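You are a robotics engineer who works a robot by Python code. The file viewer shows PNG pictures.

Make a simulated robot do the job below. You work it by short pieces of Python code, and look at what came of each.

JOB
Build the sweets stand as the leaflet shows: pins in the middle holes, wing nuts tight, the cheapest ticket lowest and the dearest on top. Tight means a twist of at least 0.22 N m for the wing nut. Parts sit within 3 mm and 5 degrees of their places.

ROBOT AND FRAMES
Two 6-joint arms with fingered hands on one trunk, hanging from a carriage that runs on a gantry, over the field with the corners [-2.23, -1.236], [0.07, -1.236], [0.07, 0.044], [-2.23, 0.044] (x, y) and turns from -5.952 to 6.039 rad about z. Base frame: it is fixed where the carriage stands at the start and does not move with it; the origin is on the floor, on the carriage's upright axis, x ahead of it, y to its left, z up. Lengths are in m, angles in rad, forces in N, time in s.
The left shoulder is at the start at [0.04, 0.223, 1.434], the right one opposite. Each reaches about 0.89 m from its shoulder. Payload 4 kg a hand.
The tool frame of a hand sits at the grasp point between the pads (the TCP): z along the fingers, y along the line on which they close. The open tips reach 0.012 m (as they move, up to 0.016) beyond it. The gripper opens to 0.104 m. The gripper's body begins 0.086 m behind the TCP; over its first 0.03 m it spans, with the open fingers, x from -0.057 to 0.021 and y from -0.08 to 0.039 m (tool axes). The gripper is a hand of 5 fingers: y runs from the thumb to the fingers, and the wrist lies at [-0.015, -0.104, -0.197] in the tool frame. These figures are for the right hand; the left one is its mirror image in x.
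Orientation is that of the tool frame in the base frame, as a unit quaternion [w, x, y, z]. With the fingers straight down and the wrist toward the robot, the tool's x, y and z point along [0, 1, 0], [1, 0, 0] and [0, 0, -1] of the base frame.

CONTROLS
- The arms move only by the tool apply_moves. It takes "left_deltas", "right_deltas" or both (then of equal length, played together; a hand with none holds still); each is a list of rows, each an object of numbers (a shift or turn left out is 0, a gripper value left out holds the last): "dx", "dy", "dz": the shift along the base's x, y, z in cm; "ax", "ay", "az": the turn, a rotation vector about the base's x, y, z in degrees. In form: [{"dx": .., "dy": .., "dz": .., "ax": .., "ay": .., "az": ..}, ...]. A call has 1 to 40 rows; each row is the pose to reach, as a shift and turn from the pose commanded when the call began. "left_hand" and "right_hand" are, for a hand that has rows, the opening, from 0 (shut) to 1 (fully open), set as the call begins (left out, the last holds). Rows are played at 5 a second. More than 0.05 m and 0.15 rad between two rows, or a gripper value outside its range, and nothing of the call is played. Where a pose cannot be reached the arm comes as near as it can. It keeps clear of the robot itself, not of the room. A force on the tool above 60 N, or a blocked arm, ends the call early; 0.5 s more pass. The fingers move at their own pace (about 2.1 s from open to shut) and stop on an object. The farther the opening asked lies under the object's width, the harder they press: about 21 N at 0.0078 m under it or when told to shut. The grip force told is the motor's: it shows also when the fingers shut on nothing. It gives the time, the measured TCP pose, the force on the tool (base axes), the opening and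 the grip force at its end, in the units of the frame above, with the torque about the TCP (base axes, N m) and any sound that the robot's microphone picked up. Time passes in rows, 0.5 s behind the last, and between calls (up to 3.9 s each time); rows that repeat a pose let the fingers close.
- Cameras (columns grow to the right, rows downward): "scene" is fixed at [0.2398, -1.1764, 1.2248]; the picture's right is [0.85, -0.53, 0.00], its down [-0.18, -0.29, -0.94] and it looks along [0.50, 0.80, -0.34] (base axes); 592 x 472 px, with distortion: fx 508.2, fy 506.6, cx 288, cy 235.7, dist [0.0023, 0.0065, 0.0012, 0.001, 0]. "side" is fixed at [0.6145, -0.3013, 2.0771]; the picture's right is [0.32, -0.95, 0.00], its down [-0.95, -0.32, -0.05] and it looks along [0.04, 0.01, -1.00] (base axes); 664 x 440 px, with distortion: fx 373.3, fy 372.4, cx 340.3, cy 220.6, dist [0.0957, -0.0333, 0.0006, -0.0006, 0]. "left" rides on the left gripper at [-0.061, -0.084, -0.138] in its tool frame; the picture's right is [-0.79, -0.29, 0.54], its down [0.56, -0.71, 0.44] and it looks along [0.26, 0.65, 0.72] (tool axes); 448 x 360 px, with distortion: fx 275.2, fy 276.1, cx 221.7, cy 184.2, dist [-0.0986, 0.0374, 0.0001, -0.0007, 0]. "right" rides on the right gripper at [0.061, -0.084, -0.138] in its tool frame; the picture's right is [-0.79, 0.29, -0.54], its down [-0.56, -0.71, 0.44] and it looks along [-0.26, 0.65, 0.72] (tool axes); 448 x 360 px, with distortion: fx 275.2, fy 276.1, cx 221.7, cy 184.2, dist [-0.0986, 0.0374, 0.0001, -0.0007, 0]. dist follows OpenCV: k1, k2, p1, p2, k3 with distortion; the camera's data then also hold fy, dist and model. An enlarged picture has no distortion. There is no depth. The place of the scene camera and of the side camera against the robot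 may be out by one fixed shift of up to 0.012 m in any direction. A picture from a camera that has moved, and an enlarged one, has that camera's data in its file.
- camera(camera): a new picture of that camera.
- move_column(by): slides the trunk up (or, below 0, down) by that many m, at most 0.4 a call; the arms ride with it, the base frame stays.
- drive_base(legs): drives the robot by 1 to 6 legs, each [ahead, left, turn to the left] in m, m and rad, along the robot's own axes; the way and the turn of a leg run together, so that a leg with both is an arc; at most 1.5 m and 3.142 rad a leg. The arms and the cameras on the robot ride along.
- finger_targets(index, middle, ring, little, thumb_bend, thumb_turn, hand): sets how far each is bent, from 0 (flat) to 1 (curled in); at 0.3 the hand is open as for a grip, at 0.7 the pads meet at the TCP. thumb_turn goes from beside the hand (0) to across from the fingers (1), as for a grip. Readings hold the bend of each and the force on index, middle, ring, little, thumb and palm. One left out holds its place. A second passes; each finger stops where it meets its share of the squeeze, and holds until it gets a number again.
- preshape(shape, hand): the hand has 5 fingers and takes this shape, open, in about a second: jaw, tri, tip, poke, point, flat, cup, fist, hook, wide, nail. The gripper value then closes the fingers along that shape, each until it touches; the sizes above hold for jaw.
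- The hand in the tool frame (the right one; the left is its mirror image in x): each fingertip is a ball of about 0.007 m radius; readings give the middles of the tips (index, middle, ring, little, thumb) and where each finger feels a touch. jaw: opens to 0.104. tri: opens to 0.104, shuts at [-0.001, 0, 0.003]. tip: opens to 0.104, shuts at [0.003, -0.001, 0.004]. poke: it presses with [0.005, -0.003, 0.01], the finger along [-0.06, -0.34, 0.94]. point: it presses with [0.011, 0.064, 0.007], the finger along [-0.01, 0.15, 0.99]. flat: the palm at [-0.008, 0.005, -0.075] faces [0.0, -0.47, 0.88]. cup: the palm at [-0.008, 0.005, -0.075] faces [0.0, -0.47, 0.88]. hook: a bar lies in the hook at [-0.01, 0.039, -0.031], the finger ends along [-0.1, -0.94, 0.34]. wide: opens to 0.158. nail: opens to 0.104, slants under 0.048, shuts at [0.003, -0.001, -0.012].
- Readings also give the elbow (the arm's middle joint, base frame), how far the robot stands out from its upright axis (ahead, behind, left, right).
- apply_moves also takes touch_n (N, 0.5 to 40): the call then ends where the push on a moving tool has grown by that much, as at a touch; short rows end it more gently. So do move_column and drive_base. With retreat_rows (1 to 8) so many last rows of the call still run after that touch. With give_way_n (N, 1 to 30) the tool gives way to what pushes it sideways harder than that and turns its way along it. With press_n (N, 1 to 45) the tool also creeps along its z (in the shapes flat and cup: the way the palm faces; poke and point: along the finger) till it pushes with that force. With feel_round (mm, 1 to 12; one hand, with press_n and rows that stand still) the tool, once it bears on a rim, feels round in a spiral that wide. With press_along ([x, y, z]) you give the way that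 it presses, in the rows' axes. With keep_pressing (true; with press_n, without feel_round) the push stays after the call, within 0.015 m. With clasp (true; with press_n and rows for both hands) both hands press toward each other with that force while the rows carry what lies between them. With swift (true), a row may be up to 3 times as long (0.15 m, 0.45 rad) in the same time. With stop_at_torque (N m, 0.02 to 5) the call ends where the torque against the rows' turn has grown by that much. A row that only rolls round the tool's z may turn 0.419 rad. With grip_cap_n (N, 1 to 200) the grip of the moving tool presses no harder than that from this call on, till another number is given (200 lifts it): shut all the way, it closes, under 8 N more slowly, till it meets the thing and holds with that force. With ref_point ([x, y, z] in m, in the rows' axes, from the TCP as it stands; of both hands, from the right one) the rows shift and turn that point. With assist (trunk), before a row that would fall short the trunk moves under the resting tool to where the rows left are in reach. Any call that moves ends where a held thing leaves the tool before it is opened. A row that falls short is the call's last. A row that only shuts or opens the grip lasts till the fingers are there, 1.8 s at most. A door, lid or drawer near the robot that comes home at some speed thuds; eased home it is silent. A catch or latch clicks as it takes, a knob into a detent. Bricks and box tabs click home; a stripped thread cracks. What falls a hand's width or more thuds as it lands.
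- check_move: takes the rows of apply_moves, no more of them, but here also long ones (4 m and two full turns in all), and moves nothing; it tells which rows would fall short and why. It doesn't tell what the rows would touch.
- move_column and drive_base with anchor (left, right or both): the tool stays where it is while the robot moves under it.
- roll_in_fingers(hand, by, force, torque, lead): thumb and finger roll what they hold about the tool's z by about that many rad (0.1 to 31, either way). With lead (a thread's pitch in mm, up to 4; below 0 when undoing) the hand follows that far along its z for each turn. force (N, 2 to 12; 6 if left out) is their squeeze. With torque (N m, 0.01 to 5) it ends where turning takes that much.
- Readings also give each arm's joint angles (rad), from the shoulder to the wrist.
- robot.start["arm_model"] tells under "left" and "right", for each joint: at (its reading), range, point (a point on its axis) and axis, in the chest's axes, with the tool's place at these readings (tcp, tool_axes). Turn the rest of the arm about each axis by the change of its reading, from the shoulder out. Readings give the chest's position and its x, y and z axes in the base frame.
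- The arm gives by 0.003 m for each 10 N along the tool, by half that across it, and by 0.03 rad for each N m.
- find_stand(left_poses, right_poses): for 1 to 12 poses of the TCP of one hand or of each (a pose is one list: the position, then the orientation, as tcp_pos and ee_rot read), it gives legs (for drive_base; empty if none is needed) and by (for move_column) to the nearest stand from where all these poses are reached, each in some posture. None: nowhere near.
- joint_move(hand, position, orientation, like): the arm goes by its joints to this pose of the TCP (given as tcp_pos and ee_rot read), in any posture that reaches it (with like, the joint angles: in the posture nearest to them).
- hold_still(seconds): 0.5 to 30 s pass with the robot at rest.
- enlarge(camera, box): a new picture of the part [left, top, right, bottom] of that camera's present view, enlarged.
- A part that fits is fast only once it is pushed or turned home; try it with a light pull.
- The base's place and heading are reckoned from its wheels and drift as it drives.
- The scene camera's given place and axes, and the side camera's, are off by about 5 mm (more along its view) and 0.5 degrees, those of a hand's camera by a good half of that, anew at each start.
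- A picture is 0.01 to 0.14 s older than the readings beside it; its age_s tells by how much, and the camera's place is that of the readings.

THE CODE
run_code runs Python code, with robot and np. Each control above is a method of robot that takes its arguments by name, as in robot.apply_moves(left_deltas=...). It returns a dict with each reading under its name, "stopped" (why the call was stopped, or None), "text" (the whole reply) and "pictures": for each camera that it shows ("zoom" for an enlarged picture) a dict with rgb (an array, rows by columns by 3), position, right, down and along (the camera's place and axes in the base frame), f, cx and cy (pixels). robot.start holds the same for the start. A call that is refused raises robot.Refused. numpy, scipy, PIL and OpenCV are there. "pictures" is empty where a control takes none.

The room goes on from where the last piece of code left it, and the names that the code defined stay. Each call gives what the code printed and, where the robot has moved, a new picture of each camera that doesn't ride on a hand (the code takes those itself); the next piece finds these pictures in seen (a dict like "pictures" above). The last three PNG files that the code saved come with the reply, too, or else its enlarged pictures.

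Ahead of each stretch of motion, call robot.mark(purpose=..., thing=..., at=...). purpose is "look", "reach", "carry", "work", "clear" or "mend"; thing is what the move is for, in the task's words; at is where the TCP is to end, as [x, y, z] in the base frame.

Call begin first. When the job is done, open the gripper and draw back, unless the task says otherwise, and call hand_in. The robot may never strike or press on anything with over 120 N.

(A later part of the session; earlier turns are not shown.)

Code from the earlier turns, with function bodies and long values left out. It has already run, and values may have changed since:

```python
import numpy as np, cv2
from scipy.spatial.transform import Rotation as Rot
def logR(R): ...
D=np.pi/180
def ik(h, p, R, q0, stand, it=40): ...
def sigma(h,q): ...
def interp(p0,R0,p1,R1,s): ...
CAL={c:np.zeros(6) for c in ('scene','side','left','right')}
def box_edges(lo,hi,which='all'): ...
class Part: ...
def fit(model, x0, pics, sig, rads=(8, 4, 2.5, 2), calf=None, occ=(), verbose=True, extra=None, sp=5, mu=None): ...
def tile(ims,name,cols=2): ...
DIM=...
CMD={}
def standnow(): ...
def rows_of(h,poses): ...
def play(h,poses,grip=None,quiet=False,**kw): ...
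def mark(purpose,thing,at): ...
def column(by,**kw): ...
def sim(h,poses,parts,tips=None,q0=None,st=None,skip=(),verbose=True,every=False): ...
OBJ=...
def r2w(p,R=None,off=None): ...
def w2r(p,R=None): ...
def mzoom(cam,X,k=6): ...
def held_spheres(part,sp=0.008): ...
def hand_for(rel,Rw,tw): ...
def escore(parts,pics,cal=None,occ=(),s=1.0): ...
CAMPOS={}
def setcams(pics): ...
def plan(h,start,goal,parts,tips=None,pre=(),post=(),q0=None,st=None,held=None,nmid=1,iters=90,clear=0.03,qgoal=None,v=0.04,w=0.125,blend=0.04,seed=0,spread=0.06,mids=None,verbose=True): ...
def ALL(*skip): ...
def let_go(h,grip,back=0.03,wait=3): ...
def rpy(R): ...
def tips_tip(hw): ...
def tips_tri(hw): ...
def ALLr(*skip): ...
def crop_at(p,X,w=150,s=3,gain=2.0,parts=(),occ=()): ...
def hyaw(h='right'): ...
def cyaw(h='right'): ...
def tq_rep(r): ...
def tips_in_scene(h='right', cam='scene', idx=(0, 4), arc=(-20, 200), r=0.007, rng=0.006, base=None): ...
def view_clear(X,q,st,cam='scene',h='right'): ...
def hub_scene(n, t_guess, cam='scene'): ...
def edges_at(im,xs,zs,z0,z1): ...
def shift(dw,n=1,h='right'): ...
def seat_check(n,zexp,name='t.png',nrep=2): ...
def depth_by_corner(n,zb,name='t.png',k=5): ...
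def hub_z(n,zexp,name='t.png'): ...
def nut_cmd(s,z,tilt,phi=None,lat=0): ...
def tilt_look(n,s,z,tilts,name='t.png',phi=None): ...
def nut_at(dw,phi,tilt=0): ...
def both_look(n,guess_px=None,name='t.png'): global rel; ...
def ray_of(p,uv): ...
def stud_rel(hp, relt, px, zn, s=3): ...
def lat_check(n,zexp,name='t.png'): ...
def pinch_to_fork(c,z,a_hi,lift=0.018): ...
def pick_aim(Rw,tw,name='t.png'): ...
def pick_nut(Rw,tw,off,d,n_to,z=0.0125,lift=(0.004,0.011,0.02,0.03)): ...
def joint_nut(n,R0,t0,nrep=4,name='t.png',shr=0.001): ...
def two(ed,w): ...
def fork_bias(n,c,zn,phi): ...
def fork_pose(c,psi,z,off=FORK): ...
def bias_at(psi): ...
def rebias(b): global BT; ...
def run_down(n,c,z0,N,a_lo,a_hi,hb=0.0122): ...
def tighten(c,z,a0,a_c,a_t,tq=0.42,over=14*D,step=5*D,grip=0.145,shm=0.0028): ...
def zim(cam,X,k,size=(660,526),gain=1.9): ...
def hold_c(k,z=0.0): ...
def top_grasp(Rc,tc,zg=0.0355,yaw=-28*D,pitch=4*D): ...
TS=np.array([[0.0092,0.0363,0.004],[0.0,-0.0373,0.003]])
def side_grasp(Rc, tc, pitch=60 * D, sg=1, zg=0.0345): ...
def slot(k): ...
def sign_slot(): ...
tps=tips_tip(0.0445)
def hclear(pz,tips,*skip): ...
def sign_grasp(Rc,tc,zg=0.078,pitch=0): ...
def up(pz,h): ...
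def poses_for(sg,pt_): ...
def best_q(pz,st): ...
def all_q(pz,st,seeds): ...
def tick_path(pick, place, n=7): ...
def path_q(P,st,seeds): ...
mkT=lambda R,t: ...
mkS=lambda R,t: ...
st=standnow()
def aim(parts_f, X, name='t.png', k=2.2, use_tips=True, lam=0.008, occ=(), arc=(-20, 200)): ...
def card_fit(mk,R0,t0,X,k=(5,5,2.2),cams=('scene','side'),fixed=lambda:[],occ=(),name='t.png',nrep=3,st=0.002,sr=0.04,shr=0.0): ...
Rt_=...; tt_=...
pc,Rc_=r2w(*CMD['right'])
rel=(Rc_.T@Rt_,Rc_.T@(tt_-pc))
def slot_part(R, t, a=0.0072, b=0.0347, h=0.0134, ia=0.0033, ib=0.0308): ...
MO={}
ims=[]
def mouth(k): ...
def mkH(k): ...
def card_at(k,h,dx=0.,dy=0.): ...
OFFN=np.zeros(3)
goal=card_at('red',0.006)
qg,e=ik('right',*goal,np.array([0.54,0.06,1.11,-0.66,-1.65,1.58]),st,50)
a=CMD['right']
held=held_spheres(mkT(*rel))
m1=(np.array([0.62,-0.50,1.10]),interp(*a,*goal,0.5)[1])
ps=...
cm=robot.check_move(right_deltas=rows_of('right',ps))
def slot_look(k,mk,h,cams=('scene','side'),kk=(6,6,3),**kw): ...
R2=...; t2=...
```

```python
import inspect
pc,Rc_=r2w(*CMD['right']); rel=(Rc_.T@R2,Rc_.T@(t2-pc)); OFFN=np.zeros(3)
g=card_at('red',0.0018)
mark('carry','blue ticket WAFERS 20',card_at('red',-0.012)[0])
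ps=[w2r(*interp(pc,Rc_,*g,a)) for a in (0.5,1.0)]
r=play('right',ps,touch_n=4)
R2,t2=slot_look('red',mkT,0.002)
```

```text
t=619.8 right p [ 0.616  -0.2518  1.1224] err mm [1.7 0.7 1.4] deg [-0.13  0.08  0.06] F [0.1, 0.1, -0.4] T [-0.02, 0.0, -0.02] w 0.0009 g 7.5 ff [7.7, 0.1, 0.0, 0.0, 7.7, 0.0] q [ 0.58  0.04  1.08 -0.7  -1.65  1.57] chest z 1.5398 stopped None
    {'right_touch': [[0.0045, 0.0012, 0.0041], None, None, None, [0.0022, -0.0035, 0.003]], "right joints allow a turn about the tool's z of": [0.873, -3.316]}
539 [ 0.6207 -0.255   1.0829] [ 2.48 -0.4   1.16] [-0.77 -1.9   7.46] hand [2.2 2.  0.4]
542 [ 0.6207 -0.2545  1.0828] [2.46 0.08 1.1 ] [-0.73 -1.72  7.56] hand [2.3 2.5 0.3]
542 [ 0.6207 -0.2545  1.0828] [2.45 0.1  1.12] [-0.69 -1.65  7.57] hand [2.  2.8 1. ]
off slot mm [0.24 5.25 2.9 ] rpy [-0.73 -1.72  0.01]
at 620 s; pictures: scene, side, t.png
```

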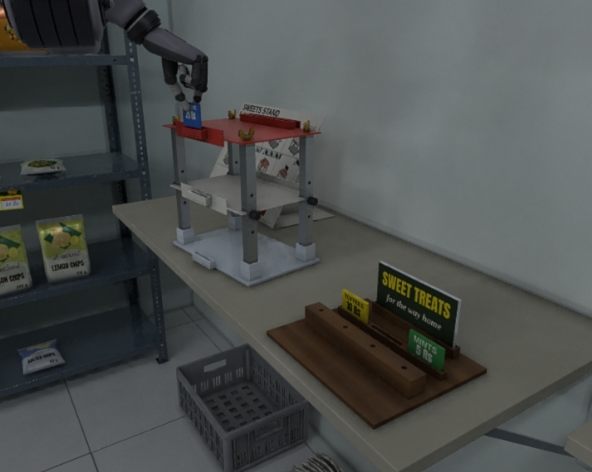

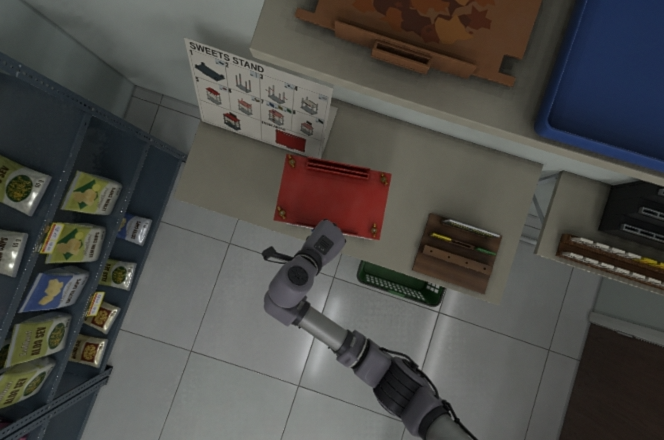

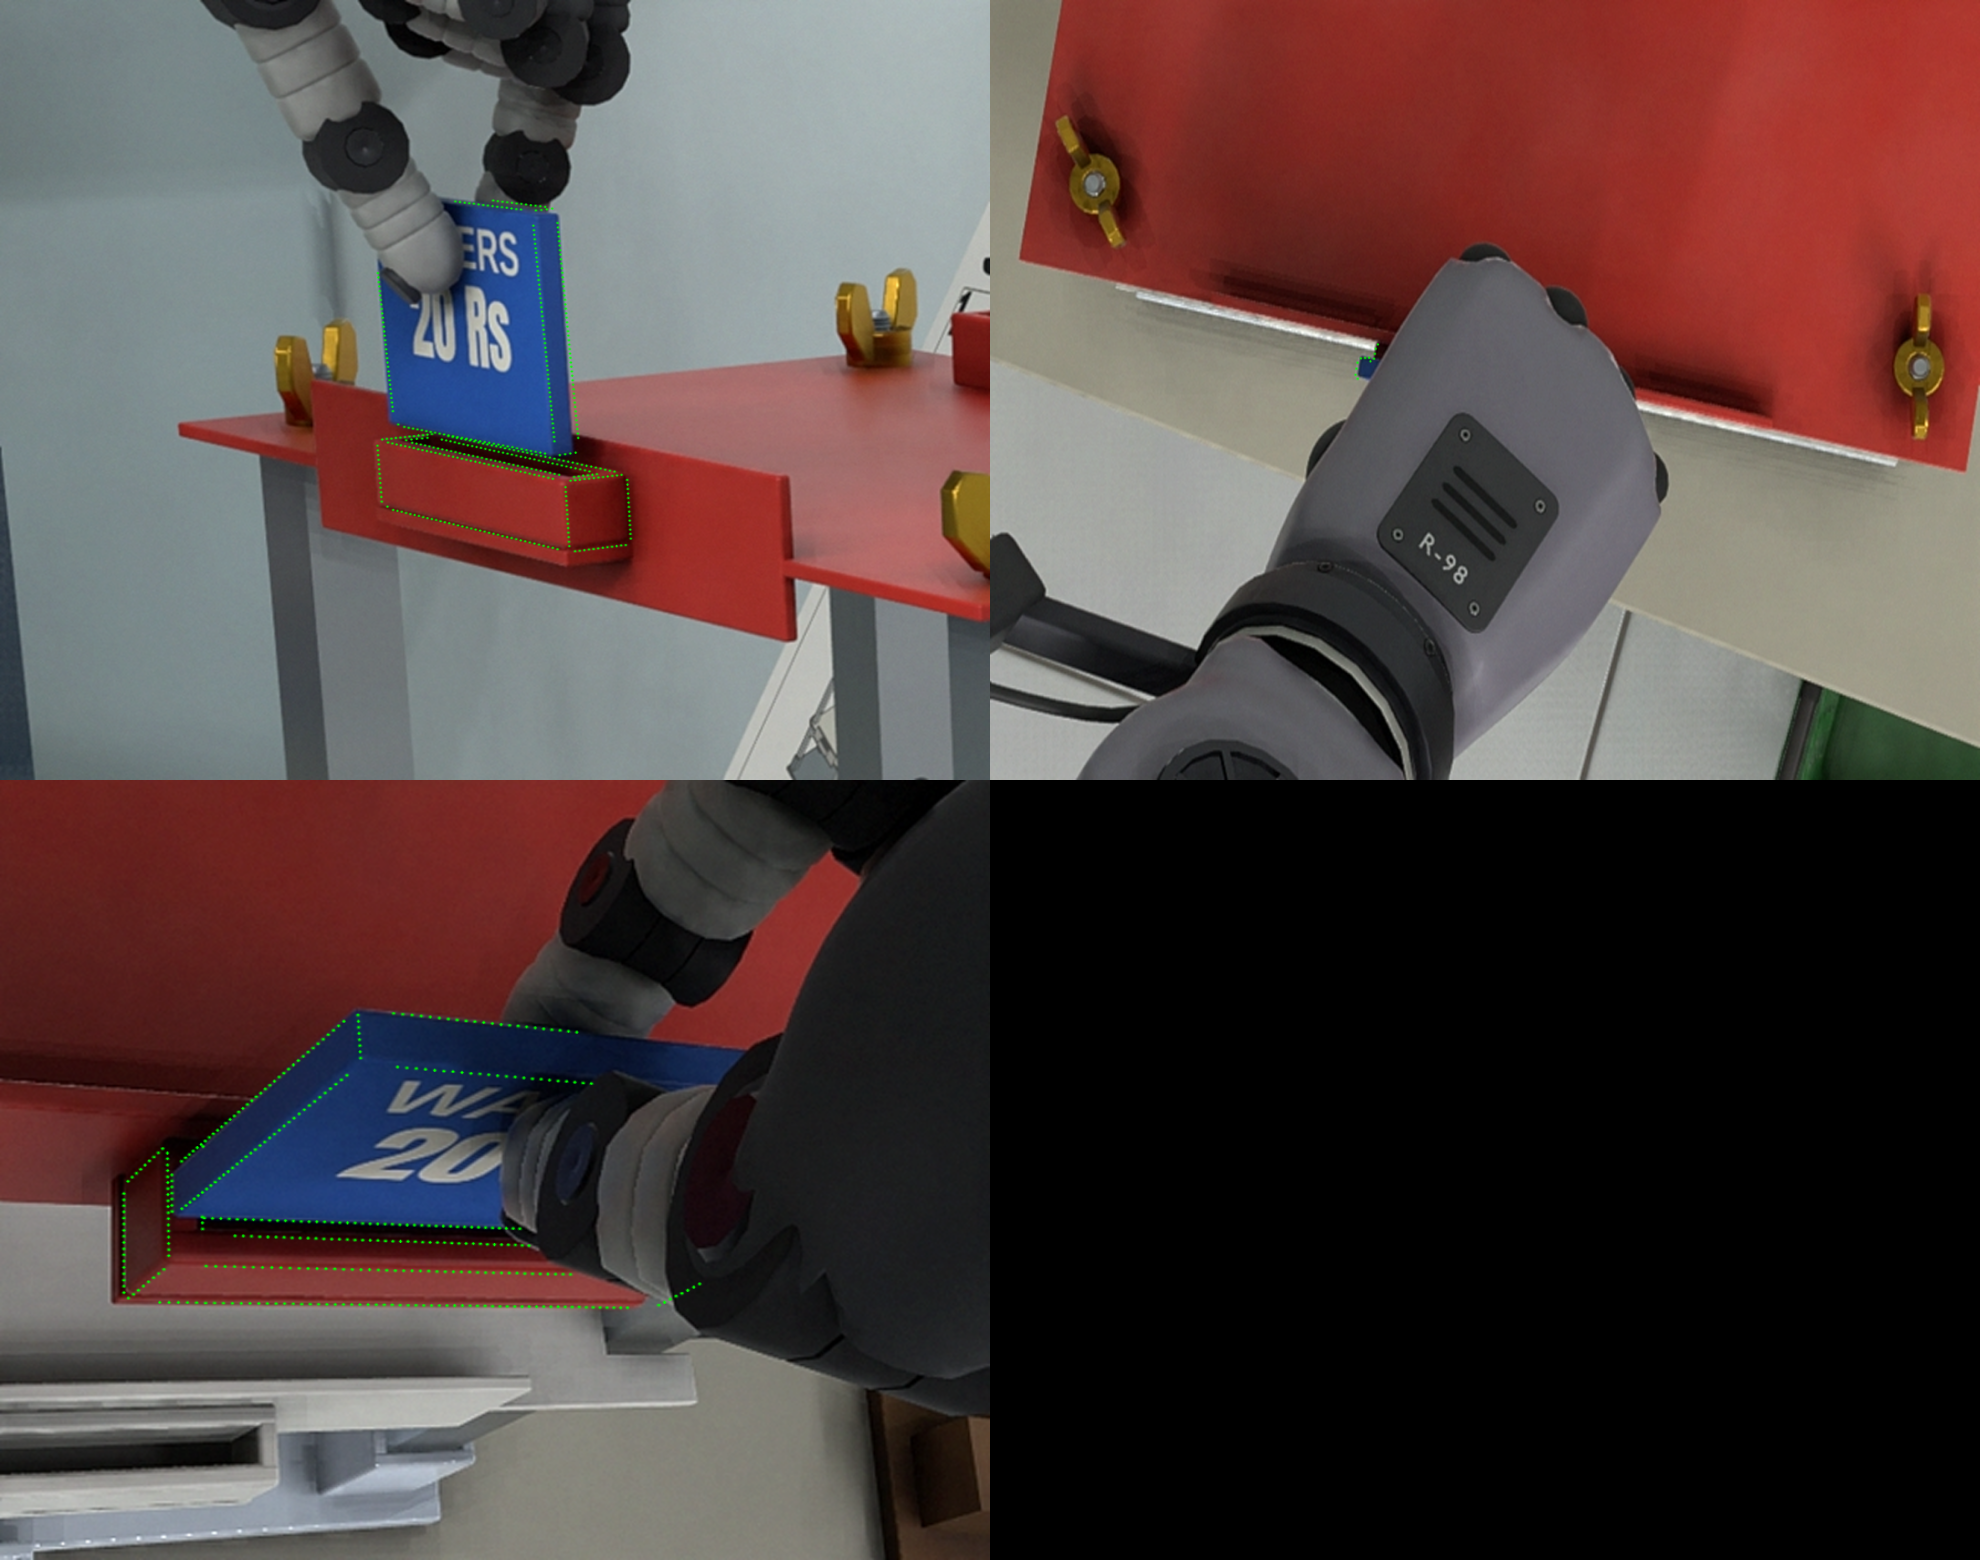

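```python
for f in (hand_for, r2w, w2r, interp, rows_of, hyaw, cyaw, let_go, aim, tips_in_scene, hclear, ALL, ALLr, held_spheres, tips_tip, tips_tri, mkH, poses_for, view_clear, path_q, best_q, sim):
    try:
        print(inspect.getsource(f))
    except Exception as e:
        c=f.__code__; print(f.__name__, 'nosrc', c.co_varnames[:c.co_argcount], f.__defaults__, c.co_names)
print(CAL); print(g, CMD['right'], r2w(*CMD['right']))
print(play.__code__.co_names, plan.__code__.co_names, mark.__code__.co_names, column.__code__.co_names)
```

```text
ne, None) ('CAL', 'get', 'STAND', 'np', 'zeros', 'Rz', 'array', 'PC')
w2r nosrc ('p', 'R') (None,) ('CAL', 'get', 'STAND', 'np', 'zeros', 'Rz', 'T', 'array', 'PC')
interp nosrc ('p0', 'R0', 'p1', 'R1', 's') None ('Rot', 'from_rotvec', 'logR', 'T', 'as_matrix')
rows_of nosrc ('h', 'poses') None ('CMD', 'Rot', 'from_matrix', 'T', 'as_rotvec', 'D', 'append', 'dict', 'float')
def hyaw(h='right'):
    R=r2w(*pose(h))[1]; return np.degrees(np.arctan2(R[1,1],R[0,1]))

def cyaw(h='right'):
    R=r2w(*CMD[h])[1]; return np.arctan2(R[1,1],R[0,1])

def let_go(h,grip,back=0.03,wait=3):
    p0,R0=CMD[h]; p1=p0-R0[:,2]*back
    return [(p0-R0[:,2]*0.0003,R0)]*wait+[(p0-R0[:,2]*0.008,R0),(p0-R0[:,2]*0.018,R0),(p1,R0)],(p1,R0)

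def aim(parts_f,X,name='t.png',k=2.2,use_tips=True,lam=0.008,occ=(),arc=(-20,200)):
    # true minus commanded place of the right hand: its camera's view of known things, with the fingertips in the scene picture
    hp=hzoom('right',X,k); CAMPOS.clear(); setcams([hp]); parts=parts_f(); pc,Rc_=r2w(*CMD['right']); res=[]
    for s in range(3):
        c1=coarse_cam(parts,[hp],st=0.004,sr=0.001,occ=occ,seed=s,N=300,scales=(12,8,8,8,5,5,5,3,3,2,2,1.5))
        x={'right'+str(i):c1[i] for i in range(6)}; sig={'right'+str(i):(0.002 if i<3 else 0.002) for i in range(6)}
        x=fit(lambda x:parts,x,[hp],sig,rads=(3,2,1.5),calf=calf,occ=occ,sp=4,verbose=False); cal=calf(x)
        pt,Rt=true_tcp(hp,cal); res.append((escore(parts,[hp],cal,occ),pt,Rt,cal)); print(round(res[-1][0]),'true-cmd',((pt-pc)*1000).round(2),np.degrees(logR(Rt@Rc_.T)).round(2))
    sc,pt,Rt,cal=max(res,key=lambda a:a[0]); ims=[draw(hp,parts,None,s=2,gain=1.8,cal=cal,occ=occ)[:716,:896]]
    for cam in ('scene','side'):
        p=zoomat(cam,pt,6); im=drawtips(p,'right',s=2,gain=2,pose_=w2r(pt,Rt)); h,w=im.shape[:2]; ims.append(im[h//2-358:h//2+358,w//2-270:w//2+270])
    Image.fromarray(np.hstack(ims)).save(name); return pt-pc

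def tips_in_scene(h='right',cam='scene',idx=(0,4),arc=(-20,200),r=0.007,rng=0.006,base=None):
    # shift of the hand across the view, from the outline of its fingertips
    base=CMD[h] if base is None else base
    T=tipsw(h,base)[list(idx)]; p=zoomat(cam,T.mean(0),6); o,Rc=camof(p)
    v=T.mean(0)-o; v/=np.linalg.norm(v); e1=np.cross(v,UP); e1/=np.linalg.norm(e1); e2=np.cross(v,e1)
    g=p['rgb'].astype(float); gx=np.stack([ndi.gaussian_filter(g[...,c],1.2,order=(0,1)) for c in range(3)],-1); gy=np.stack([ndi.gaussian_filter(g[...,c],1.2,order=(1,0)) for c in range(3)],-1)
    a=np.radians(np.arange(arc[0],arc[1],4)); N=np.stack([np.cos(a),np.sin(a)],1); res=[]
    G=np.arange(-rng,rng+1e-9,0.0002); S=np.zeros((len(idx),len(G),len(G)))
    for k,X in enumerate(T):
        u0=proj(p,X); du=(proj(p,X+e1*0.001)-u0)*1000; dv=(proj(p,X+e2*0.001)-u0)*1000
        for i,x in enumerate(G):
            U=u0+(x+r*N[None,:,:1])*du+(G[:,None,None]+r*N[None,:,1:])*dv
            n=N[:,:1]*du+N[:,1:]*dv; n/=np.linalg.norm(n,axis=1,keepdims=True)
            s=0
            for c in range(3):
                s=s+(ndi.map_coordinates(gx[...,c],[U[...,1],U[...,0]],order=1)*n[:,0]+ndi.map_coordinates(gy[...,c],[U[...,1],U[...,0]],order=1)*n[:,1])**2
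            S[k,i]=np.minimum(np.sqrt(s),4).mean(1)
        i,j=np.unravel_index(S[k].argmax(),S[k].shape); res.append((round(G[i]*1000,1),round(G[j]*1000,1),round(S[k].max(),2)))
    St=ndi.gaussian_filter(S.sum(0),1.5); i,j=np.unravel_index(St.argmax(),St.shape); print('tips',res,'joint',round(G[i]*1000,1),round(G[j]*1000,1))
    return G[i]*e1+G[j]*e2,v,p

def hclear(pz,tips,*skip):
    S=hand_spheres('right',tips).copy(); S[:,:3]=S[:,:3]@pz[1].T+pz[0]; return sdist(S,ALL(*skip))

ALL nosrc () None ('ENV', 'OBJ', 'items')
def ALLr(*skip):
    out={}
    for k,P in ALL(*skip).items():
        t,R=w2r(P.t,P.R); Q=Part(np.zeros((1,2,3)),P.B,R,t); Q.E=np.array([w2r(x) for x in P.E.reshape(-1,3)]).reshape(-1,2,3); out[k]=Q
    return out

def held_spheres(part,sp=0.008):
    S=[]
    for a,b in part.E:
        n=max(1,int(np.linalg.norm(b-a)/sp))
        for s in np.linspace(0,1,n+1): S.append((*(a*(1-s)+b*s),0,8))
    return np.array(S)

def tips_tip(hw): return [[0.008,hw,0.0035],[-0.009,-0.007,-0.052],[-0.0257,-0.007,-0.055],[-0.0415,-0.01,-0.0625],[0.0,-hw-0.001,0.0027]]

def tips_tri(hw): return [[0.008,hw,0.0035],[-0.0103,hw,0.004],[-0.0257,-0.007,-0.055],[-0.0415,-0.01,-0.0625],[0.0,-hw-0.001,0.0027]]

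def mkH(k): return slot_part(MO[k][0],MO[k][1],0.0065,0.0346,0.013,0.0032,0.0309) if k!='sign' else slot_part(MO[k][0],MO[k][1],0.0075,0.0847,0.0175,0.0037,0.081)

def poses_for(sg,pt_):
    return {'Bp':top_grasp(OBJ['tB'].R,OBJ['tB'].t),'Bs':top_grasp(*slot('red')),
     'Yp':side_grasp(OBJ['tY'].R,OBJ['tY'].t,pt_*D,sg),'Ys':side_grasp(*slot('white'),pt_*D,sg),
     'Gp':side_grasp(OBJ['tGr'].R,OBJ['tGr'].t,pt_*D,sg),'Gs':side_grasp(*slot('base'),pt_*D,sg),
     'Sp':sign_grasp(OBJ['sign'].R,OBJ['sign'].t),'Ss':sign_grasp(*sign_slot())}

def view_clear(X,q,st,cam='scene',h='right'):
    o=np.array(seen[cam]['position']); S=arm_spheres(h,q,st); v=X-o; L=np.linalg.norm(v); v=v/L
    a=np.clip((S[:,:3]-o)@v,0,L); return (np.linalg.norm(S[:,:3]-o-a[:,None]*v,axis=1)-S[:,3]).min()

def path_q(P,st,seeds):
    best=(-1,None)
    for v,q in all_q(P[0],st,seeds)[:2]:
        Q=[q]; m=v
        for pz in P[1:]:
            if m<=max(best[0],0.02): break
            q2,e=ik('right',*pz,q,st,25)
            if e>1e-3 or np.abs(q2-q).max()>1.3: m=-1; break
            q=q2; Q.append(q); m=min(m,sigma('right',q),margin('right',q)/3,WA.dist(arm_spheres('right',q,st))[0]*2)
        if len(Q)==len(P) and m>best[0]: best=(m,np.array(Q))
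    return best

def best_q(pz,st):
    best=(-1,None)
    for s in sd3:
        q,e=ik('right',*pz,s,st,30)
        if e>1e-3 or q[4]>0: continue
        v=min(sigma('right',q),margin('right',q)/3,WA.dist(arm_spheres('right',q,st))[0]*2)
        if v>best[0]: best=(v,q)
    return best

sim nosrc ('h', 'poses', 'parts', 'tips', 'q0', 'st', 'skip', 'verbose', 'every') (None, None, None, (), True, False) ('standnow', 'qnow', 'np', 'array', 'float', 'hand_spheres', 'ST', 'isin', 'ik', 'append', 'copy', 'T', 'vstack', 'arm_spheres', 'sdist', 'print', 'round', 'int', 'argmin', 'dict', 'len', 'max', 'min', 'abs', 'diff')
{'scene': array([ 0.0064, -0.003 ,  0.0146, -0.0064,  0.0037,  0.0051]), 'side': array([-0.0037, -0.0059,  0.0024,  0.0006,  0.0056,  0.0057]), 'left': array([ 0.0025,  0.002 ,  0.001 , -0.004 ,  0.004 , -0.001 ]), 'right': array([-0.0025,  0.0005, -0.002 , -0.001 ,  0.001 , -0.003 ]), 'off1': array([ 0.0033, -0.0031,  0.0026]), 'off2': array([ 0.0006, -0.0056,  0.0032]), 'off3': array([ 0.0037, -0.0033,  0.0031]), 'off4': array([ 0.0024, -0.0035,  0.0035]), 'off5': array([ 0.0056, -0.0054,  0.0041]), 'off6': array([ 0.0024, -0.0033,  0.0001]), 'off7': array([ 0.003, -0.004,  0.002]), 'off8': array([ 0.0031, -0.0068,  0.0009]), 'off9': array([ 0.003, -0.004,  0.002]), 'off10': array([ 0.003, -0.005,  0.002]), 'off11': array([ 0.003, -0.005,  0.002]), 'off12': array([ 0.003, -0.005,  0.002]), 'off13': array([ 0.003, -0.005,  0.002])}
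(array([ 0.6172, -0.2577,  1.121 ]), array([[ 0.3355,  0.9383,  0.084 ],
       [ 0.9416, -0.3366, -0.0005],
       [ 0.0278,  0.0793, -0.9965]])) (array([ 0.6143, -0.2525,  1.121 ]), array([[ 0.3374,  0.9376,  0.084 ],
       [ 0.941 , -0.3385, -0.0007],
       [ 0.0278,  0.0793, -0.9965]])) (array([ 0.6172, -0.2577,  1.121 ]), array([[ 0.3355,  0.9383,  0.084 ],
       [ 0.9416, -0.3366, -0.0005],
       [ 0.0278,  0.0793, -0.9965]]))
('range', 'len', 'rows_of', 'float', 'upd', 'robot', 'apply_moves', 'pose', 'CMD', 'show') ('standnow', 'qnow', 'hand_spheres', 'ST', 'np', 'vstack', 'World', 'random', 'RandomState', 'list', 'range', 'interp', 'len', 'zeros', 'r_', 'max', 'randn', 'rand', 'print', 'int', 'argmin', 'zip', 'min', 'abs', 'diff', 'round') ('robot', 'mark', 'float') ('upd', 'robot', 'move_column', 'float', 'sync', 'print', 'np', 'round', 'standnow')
at 620 s; pictures: none, as the robot has not moved
```

```python
R2a,t2a=R2.copy(),t2.copy()
pc,Rc_=r2w(*CMD['right']); relb=(Rc_.T@R2,Rc_.T@(t2-pc))
print('rel old',rel[1]*1000,'new',relb[1]*1000, np.degrees(logR(rel[0].T@relb[0])))
# use the mean of both measurements for the ticket's place in the hand
rel=(rel[0]@Rot.from_rotvec(0.6*logR(rel[0].T@relb[0])).as_matrix(), rel[1]*0.4+relb[1]*0.6)
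g=card_at('red',0.0018); print(g[0]-CMD['right'][0])
mark('carry','blue ticket WAFERS 20',card_at('red',-0.012)[0])
r=play('right',[interp(*CMD['right'],*g,0.6),g],touch_n=4)
R2,t2=slot_look('red',mkT,0.002)
```

```text
rel old [ 2.1208 -3.1763 39.2093] new [ 3.0502 -0.8053 38.3189] [-0.7295 -1.7198  0.1184]
[ 0.0022 -0.0054 -0.0006]
t=620.7 right p [ 0.6182 -0.2569  1.1212] err mm [1.7 1.  0.9] deg [ 0.18 -0.29  0.13] F [0.9, 0.4, -0.1] T [-0.01, 0.03, 0.02] w 0.0009 g 7.9 ff [7.6, 0.1, 0.1, 0.0, 7.6, 0.1] q [ 0.57  0.05  1.11 -0.67 -1.66  1.56] chest z 1.5398 stopped None
    {'right_touch': [[0.0039, 0.0008, 0.0041], None, None, None, [0.0025, -0.0035, 0.0021]], "right joints allow a turn about the tool's z of": [0.873, -3.316]}
559 [ 0.6216 -0.2591  1.0814] [ 0.4   0.64 -0.35] [ 0.   -0.31  7.6 ] hand [1.4 3.3 0.6]
560 [ 0.6216 -0.2591  1.0813] [ 0.41  0.65 -0.35] [-0.01 -0.31  7.6 ] hand [1.4 3.4 0.7]
559 [ 0.6216 -0.2591  1.0813] [ 0.41  0.66 -0.35] [-0.01 -0.31  7.61] hand [1.5 3.3 0.6]
off slot mm [0.49 0.59 1.45] rpy [-0.01 -0.31  0.05]
at 621 s; pictures: scene, side, t.png
```

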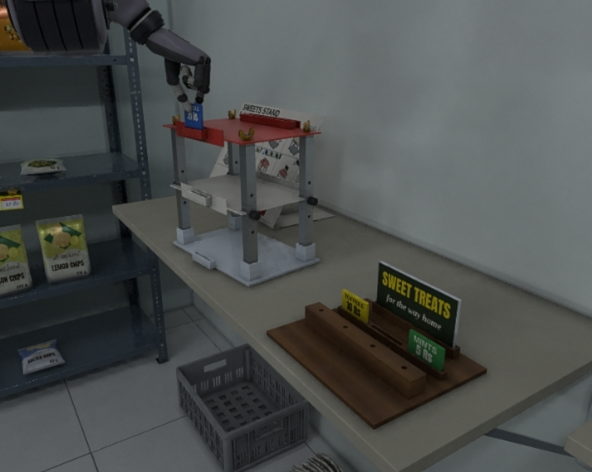

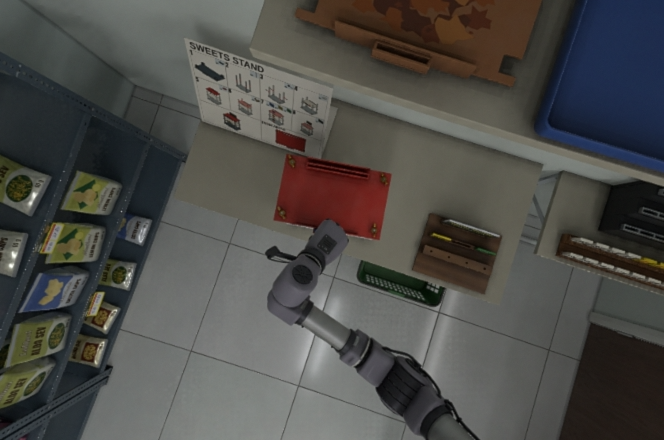

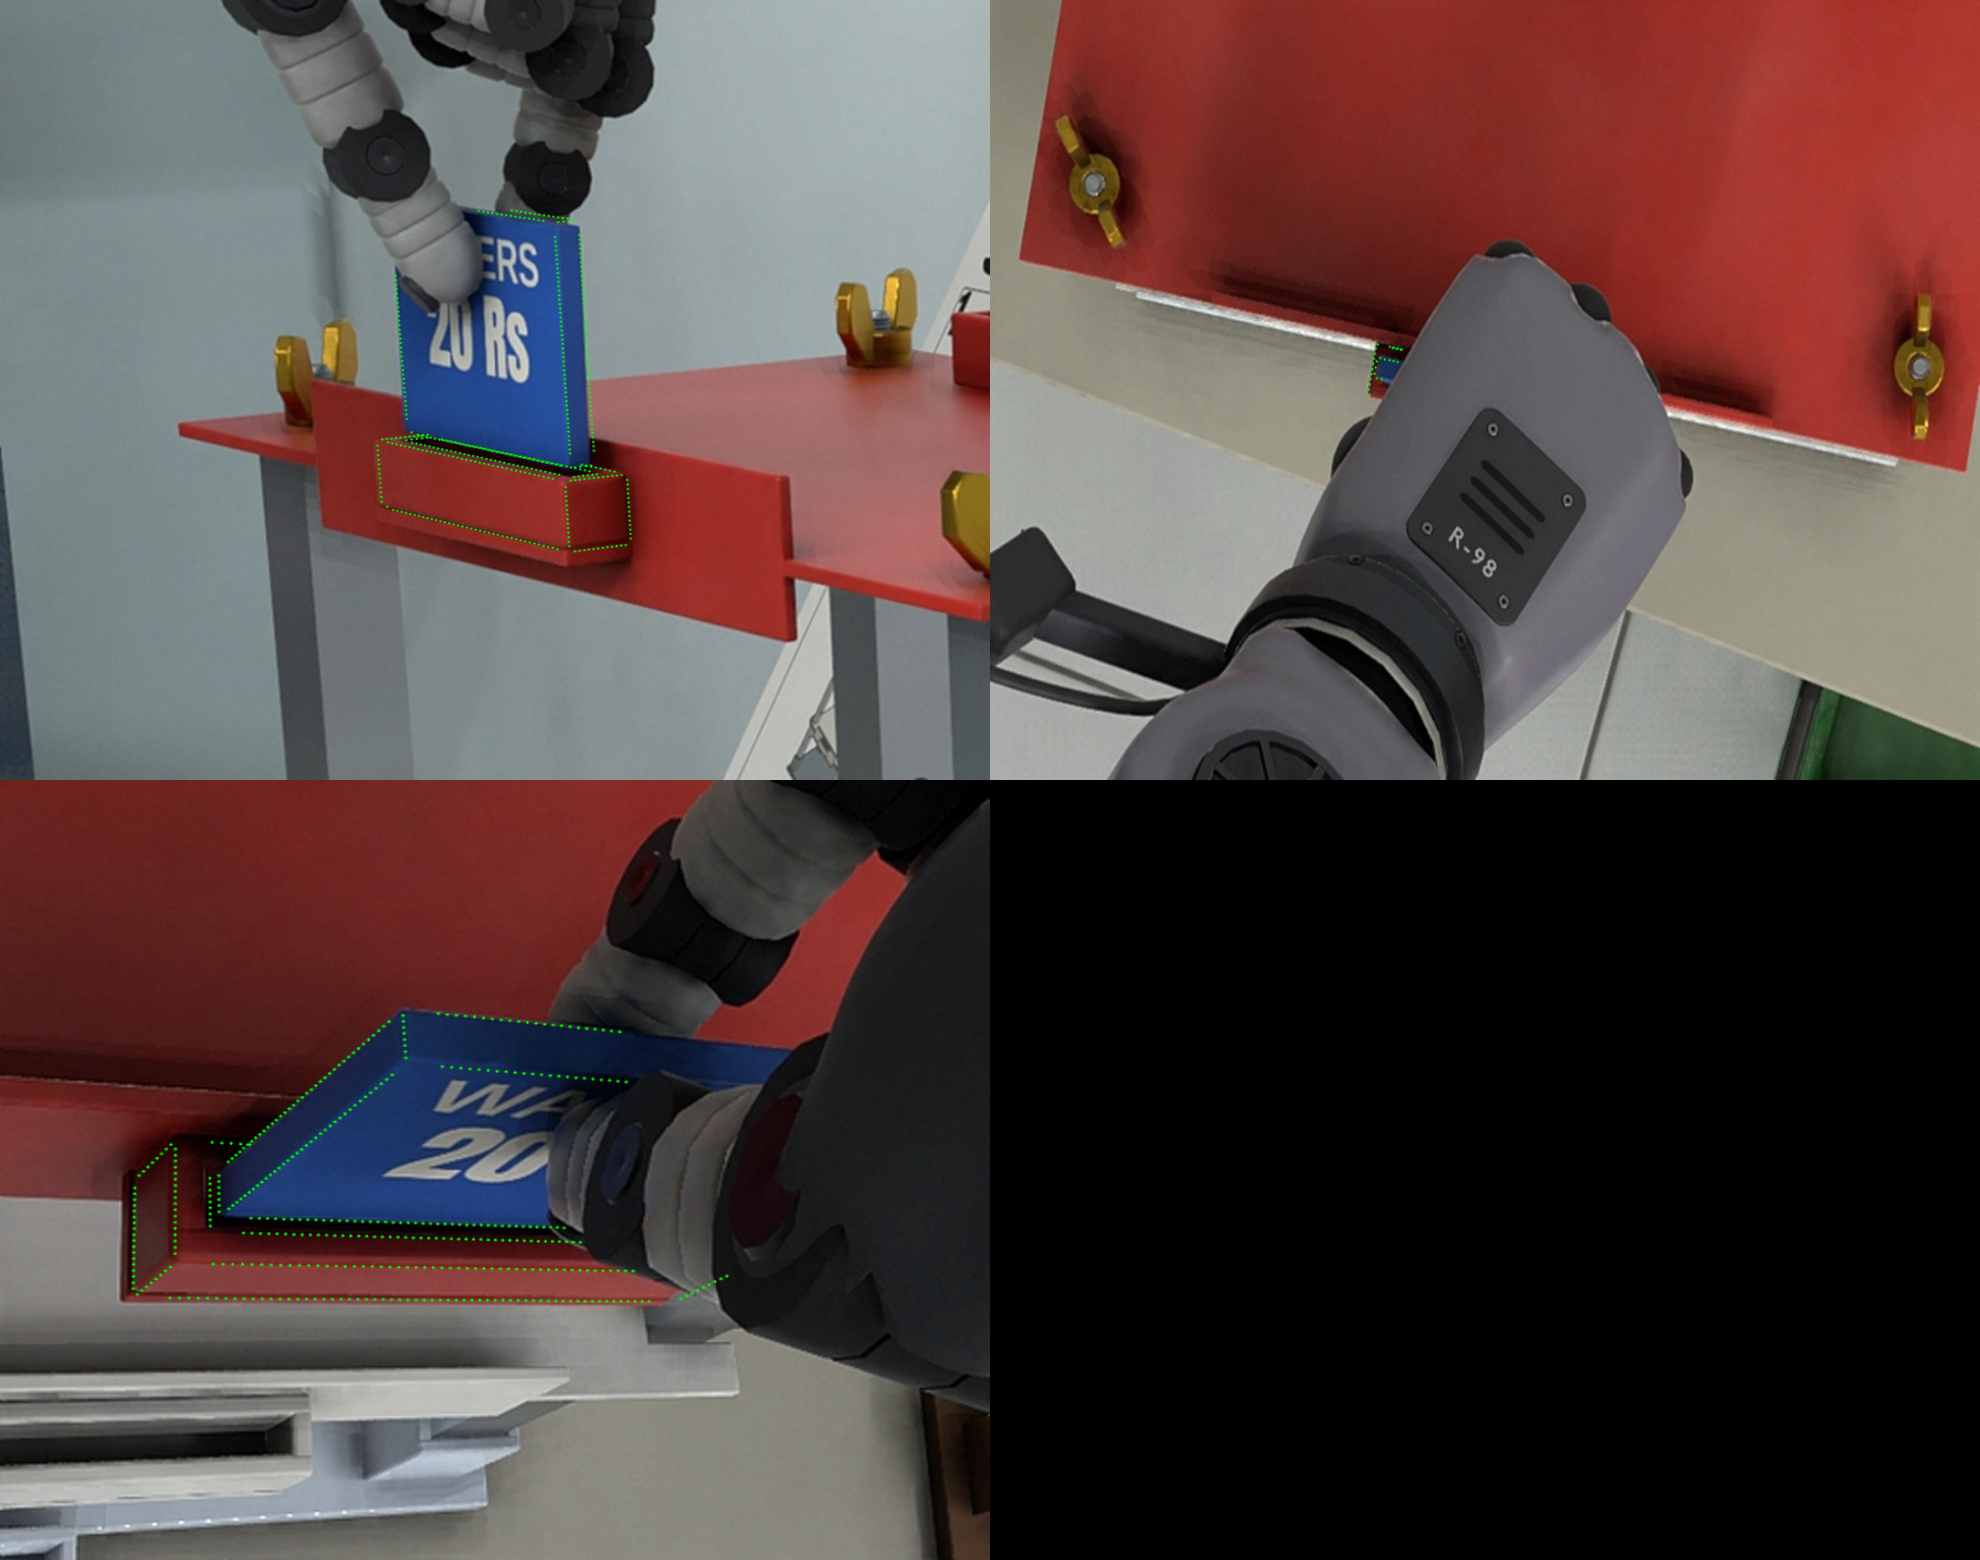

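```python
pc,Rc_=r2w(*CMD['right']); rel=(Rc_.T@R2,Rc_.T@(t2-pc))
ps=[card_at('red',h,0.0001,0.0001) for h in (0.0006,-0.0008,-0.0025,-0.005,-0.008,-0.011,-0.013,-0.0145)]
mark('carry','blue ticket WAFERS 20',ps[-1][0])
r=play('right',ps,touch_n=3)
R2,t2=slot_look('red',mkT,-0.012)
```

```text
t=623.1 right p [ 0.6182 -0.2568  1.1058] err mm [0. 0. 0.] deg [0. 0. 0.] F [-0.1, -0.9, 0.8] T [-0.03, 0.0, 0.03] w 0.0008 g 7.7 ff [7.9, 0.1, 0.0, 0.0, 8.1, 0.1] q [ 0.56  0.05  1.07 -0.65 -1.63  1.58] chest z 1.5398 stopped stopped in row 8 (right hand): the force on the tool changed by as much as was asked; the commanded pose now lies on the row's line, as far along as the tool got
    {'right_touch': [[0.0036, 0.0007, 0.004], None, None, None, [0.0031, -0.004, 0.0027]], "right joints allow a turn about the tool's z of": [0.873, -3.316], 'stopped in row 8 (right hand)': "the force on the tool changed by as much as was asked; the commanded pose now lies on the row's line, as far along as the tool got"}
366 [ 0.6209 -0.259   1.0674] [-1.92 -1.05  0.57] [0.11 2.11 6.46] hand [0.9 1.2 0.4]
340 [ 0.6213 -0.2582  1.0674] [-1.53 -0.28  0.56] [0.27 1.81 6.54] hand [0.5 1.6 1.5]
332 [ 0.6214 -0.2582  1.0674] [-1.49 -0.21  0.6 ] [0.38 1.74 6.54] hand [0.6 0.8 1.6]
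off slot mm [ -0.13   0.82 -12.52] rpy [ 0.11  2.11 -1.09]
at 623 s; pictures: scene, side, t.png
```

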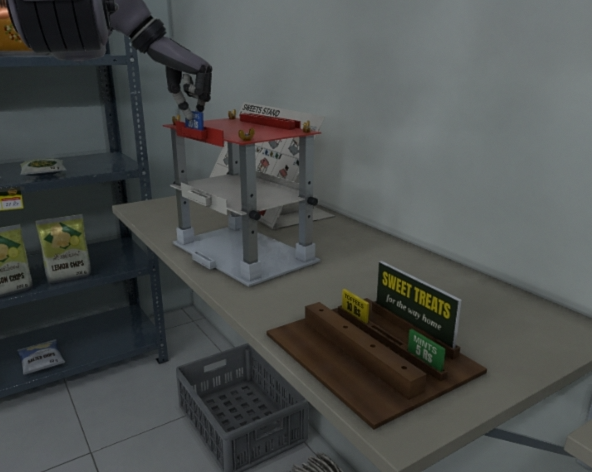

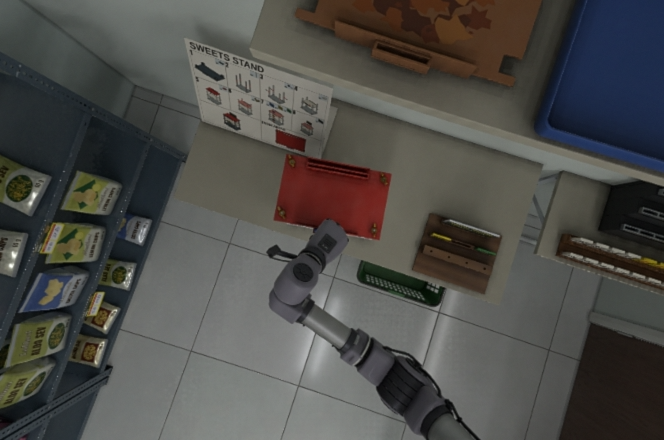

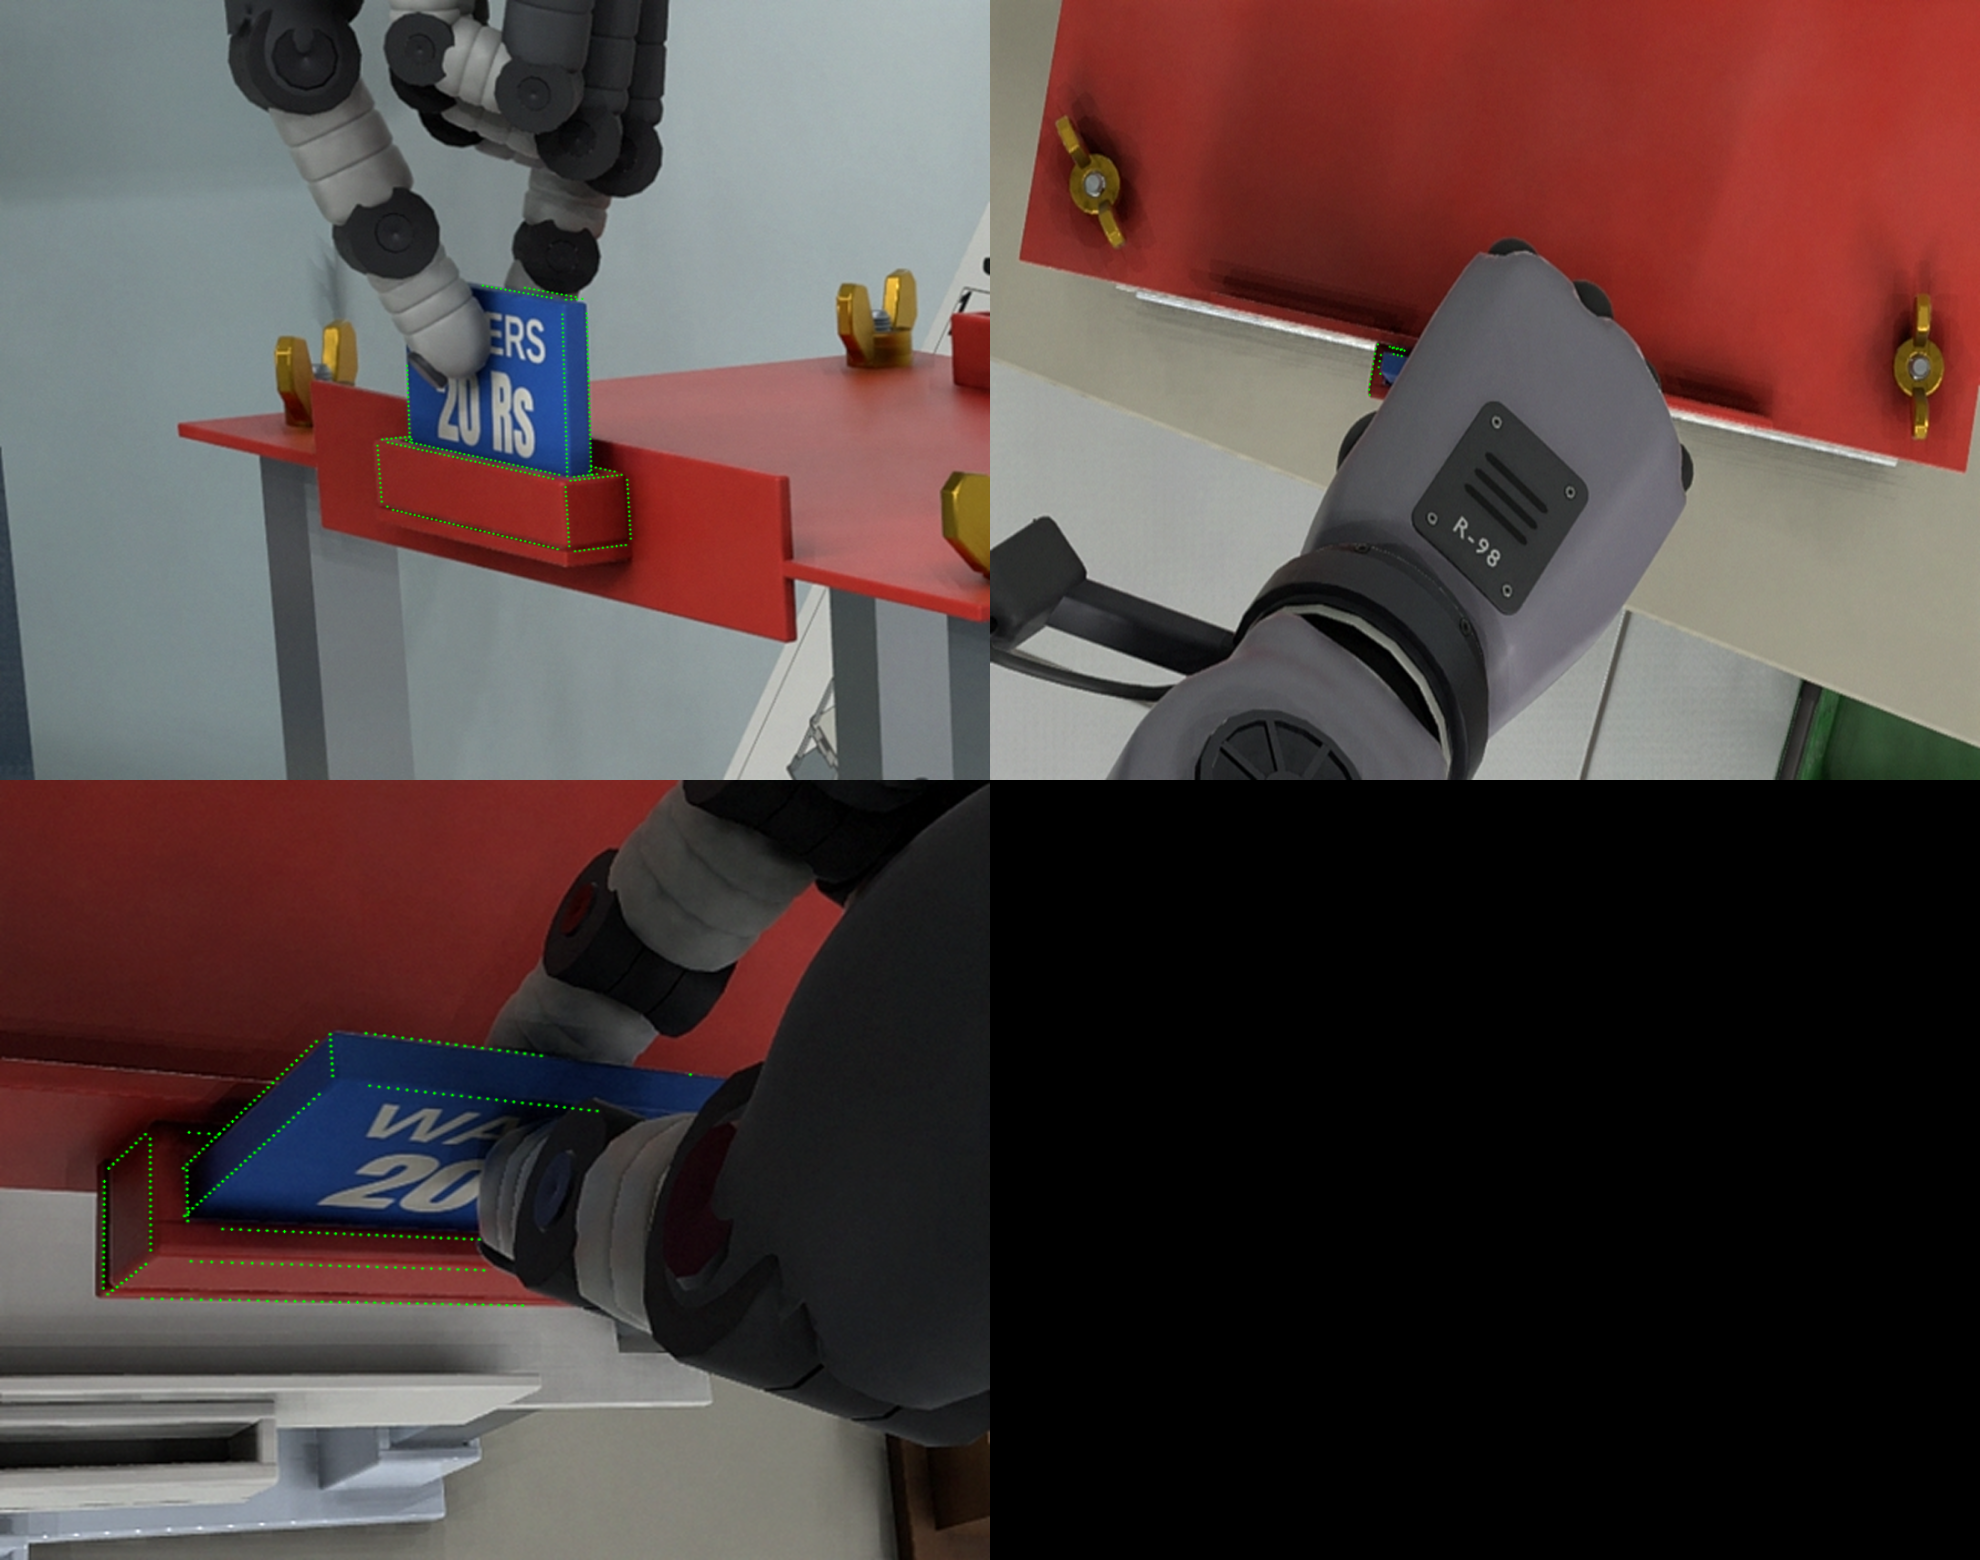

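```python
Rs,m=mouth('red'); OBJ['tB']=mkT(Rs,m+[0,0,-0.0128])
print(DIM['tw'],DIM['tt'],DIM['th'], TS, tps, standnow())
Yp=side_grasp(OBJ['tY'].R,OBJ['tY'].t,26*D,-1); print(Yp)
st=standnow(); print(type(st))
for k in ('tY','tGr','sign'): print(k,OBJ[k].t,rpy(OBJ[k].R))
print(hclear(Yp,tps), hclear(Yp,tps,'tY'))
for h in (0.02,0.04): print(h,hclear(up(Yp,h),tps))
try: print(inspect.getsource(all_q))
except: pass
```

```text
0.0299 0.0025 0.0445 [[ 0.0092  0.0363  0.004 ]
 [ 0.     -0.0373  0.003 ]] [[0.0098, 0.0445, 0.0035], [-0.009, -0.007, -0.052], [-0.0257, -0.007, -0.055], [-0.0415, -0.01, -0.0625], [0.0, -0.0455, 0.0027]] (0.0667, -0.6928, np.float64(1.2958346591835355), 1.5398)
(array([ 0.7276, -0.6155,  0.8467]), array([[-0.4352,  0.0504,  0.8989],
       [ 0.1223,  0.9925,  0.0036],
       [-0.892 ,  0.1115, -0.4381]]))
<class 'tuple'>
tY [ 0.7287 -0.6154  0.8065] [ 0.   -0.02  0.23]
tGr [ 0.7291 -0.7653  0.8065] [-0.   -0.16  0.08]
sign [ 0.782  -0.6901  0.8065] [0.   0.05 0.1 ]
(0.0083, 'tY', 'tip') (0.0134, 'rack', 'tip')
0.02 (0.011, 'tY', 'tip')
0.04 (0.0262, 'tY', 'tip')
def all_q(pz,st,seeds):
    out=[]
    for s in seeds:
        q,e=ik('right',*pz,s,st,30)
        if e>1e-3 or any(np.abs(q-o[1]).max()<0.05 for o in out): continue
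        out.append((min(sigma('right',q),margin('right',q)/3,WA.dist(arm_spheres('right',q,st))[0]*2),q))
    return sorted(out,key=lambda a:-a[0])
at 623 s; pictures: none, as the robot has not moved
```

```python
DZ=0.11
st=standnow(); st2=(st[0],st[1],st[2],st[3]-DZ)
Ypre=(Yp[0]+np.array([-0.012,0,0.028]),Yp[1])
qY,e=ik('right',*w2r(*Ypre),np.array([-0.55,0.63,1.1,-1.9,-0.63,1.75]),st2,40); print(qY,e,sigma('right',qY))
p0,R0=CMD['right']; lift=(p0+np.array([0,0,0.03]),R0)
goal=w2r(*up(Ypre,DZ))
ps,q=plan('right',lift,goal,ALLr(),tps,qgoal=qY,iters=120,nmid=1,v=0.04,w=0.125)
print(len(ps)); print(np.array([p for p,R in ps]).round(3))
print(robot.check_move(right_deltas=rows_of('right',[lift]+ps))['text'][:400])
```

```text
[-0.6511  0.6421  1.2672 -1.7479 -0.6499  1.5893] 3.05818253665166e-05 0.06493417479174261
plan cost 0.88 rows 19 qual 0.063 dq 0.12 tight 4 (0.030425689619950597, 'red', 'tip') min 0.0283 q [-0.65  0.64  1.27 -1.75 -0.65  1.59] mid [array([ 0.659, -0.427,  1.106])]
19
[[ 0.621 -0.27   1.133]
 [ 0.628 -0.297  1.129]
 [ 0.636 -0.332  1.123]
 [ 0.645 -0.367  1.116]
 [ 0.653 -0.401  1.11 ]
 [ 0.66  -0.429  1.102]
 [ 0.665 -0.446  1.093]
 [ 0.669 -0.461  1.083]
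 [ 0.673 -0.476  1.074]
 [ 0.677 -0.49   1.064]
 [ 0.682 -0.505  1.054]
 [ 0.686 -0.52   1.044]
 [ 0.69  -0.535  1.035]
 [ 0.694 -0.549  1.025]
 [ 0.699 -0.564  1.015]
 [ 0.703 -0.579  1.006]
 [ 0.707 -0.594  0.996]
 [ 0.71  -0.605  0.988]
 [ 0.712 -0.611  0.985]]
every row is in reach
right fingertips at the last pose, as now bent (base frame): [[0.713, -0.606, 0.978], [0.664, -0.615, 1.018], [0.664, -0.619, 1.037], [0.667, -0.624, 1.053], [0.714, -0.62, 0.982]]
at 623 s; pictures: scene, side
```

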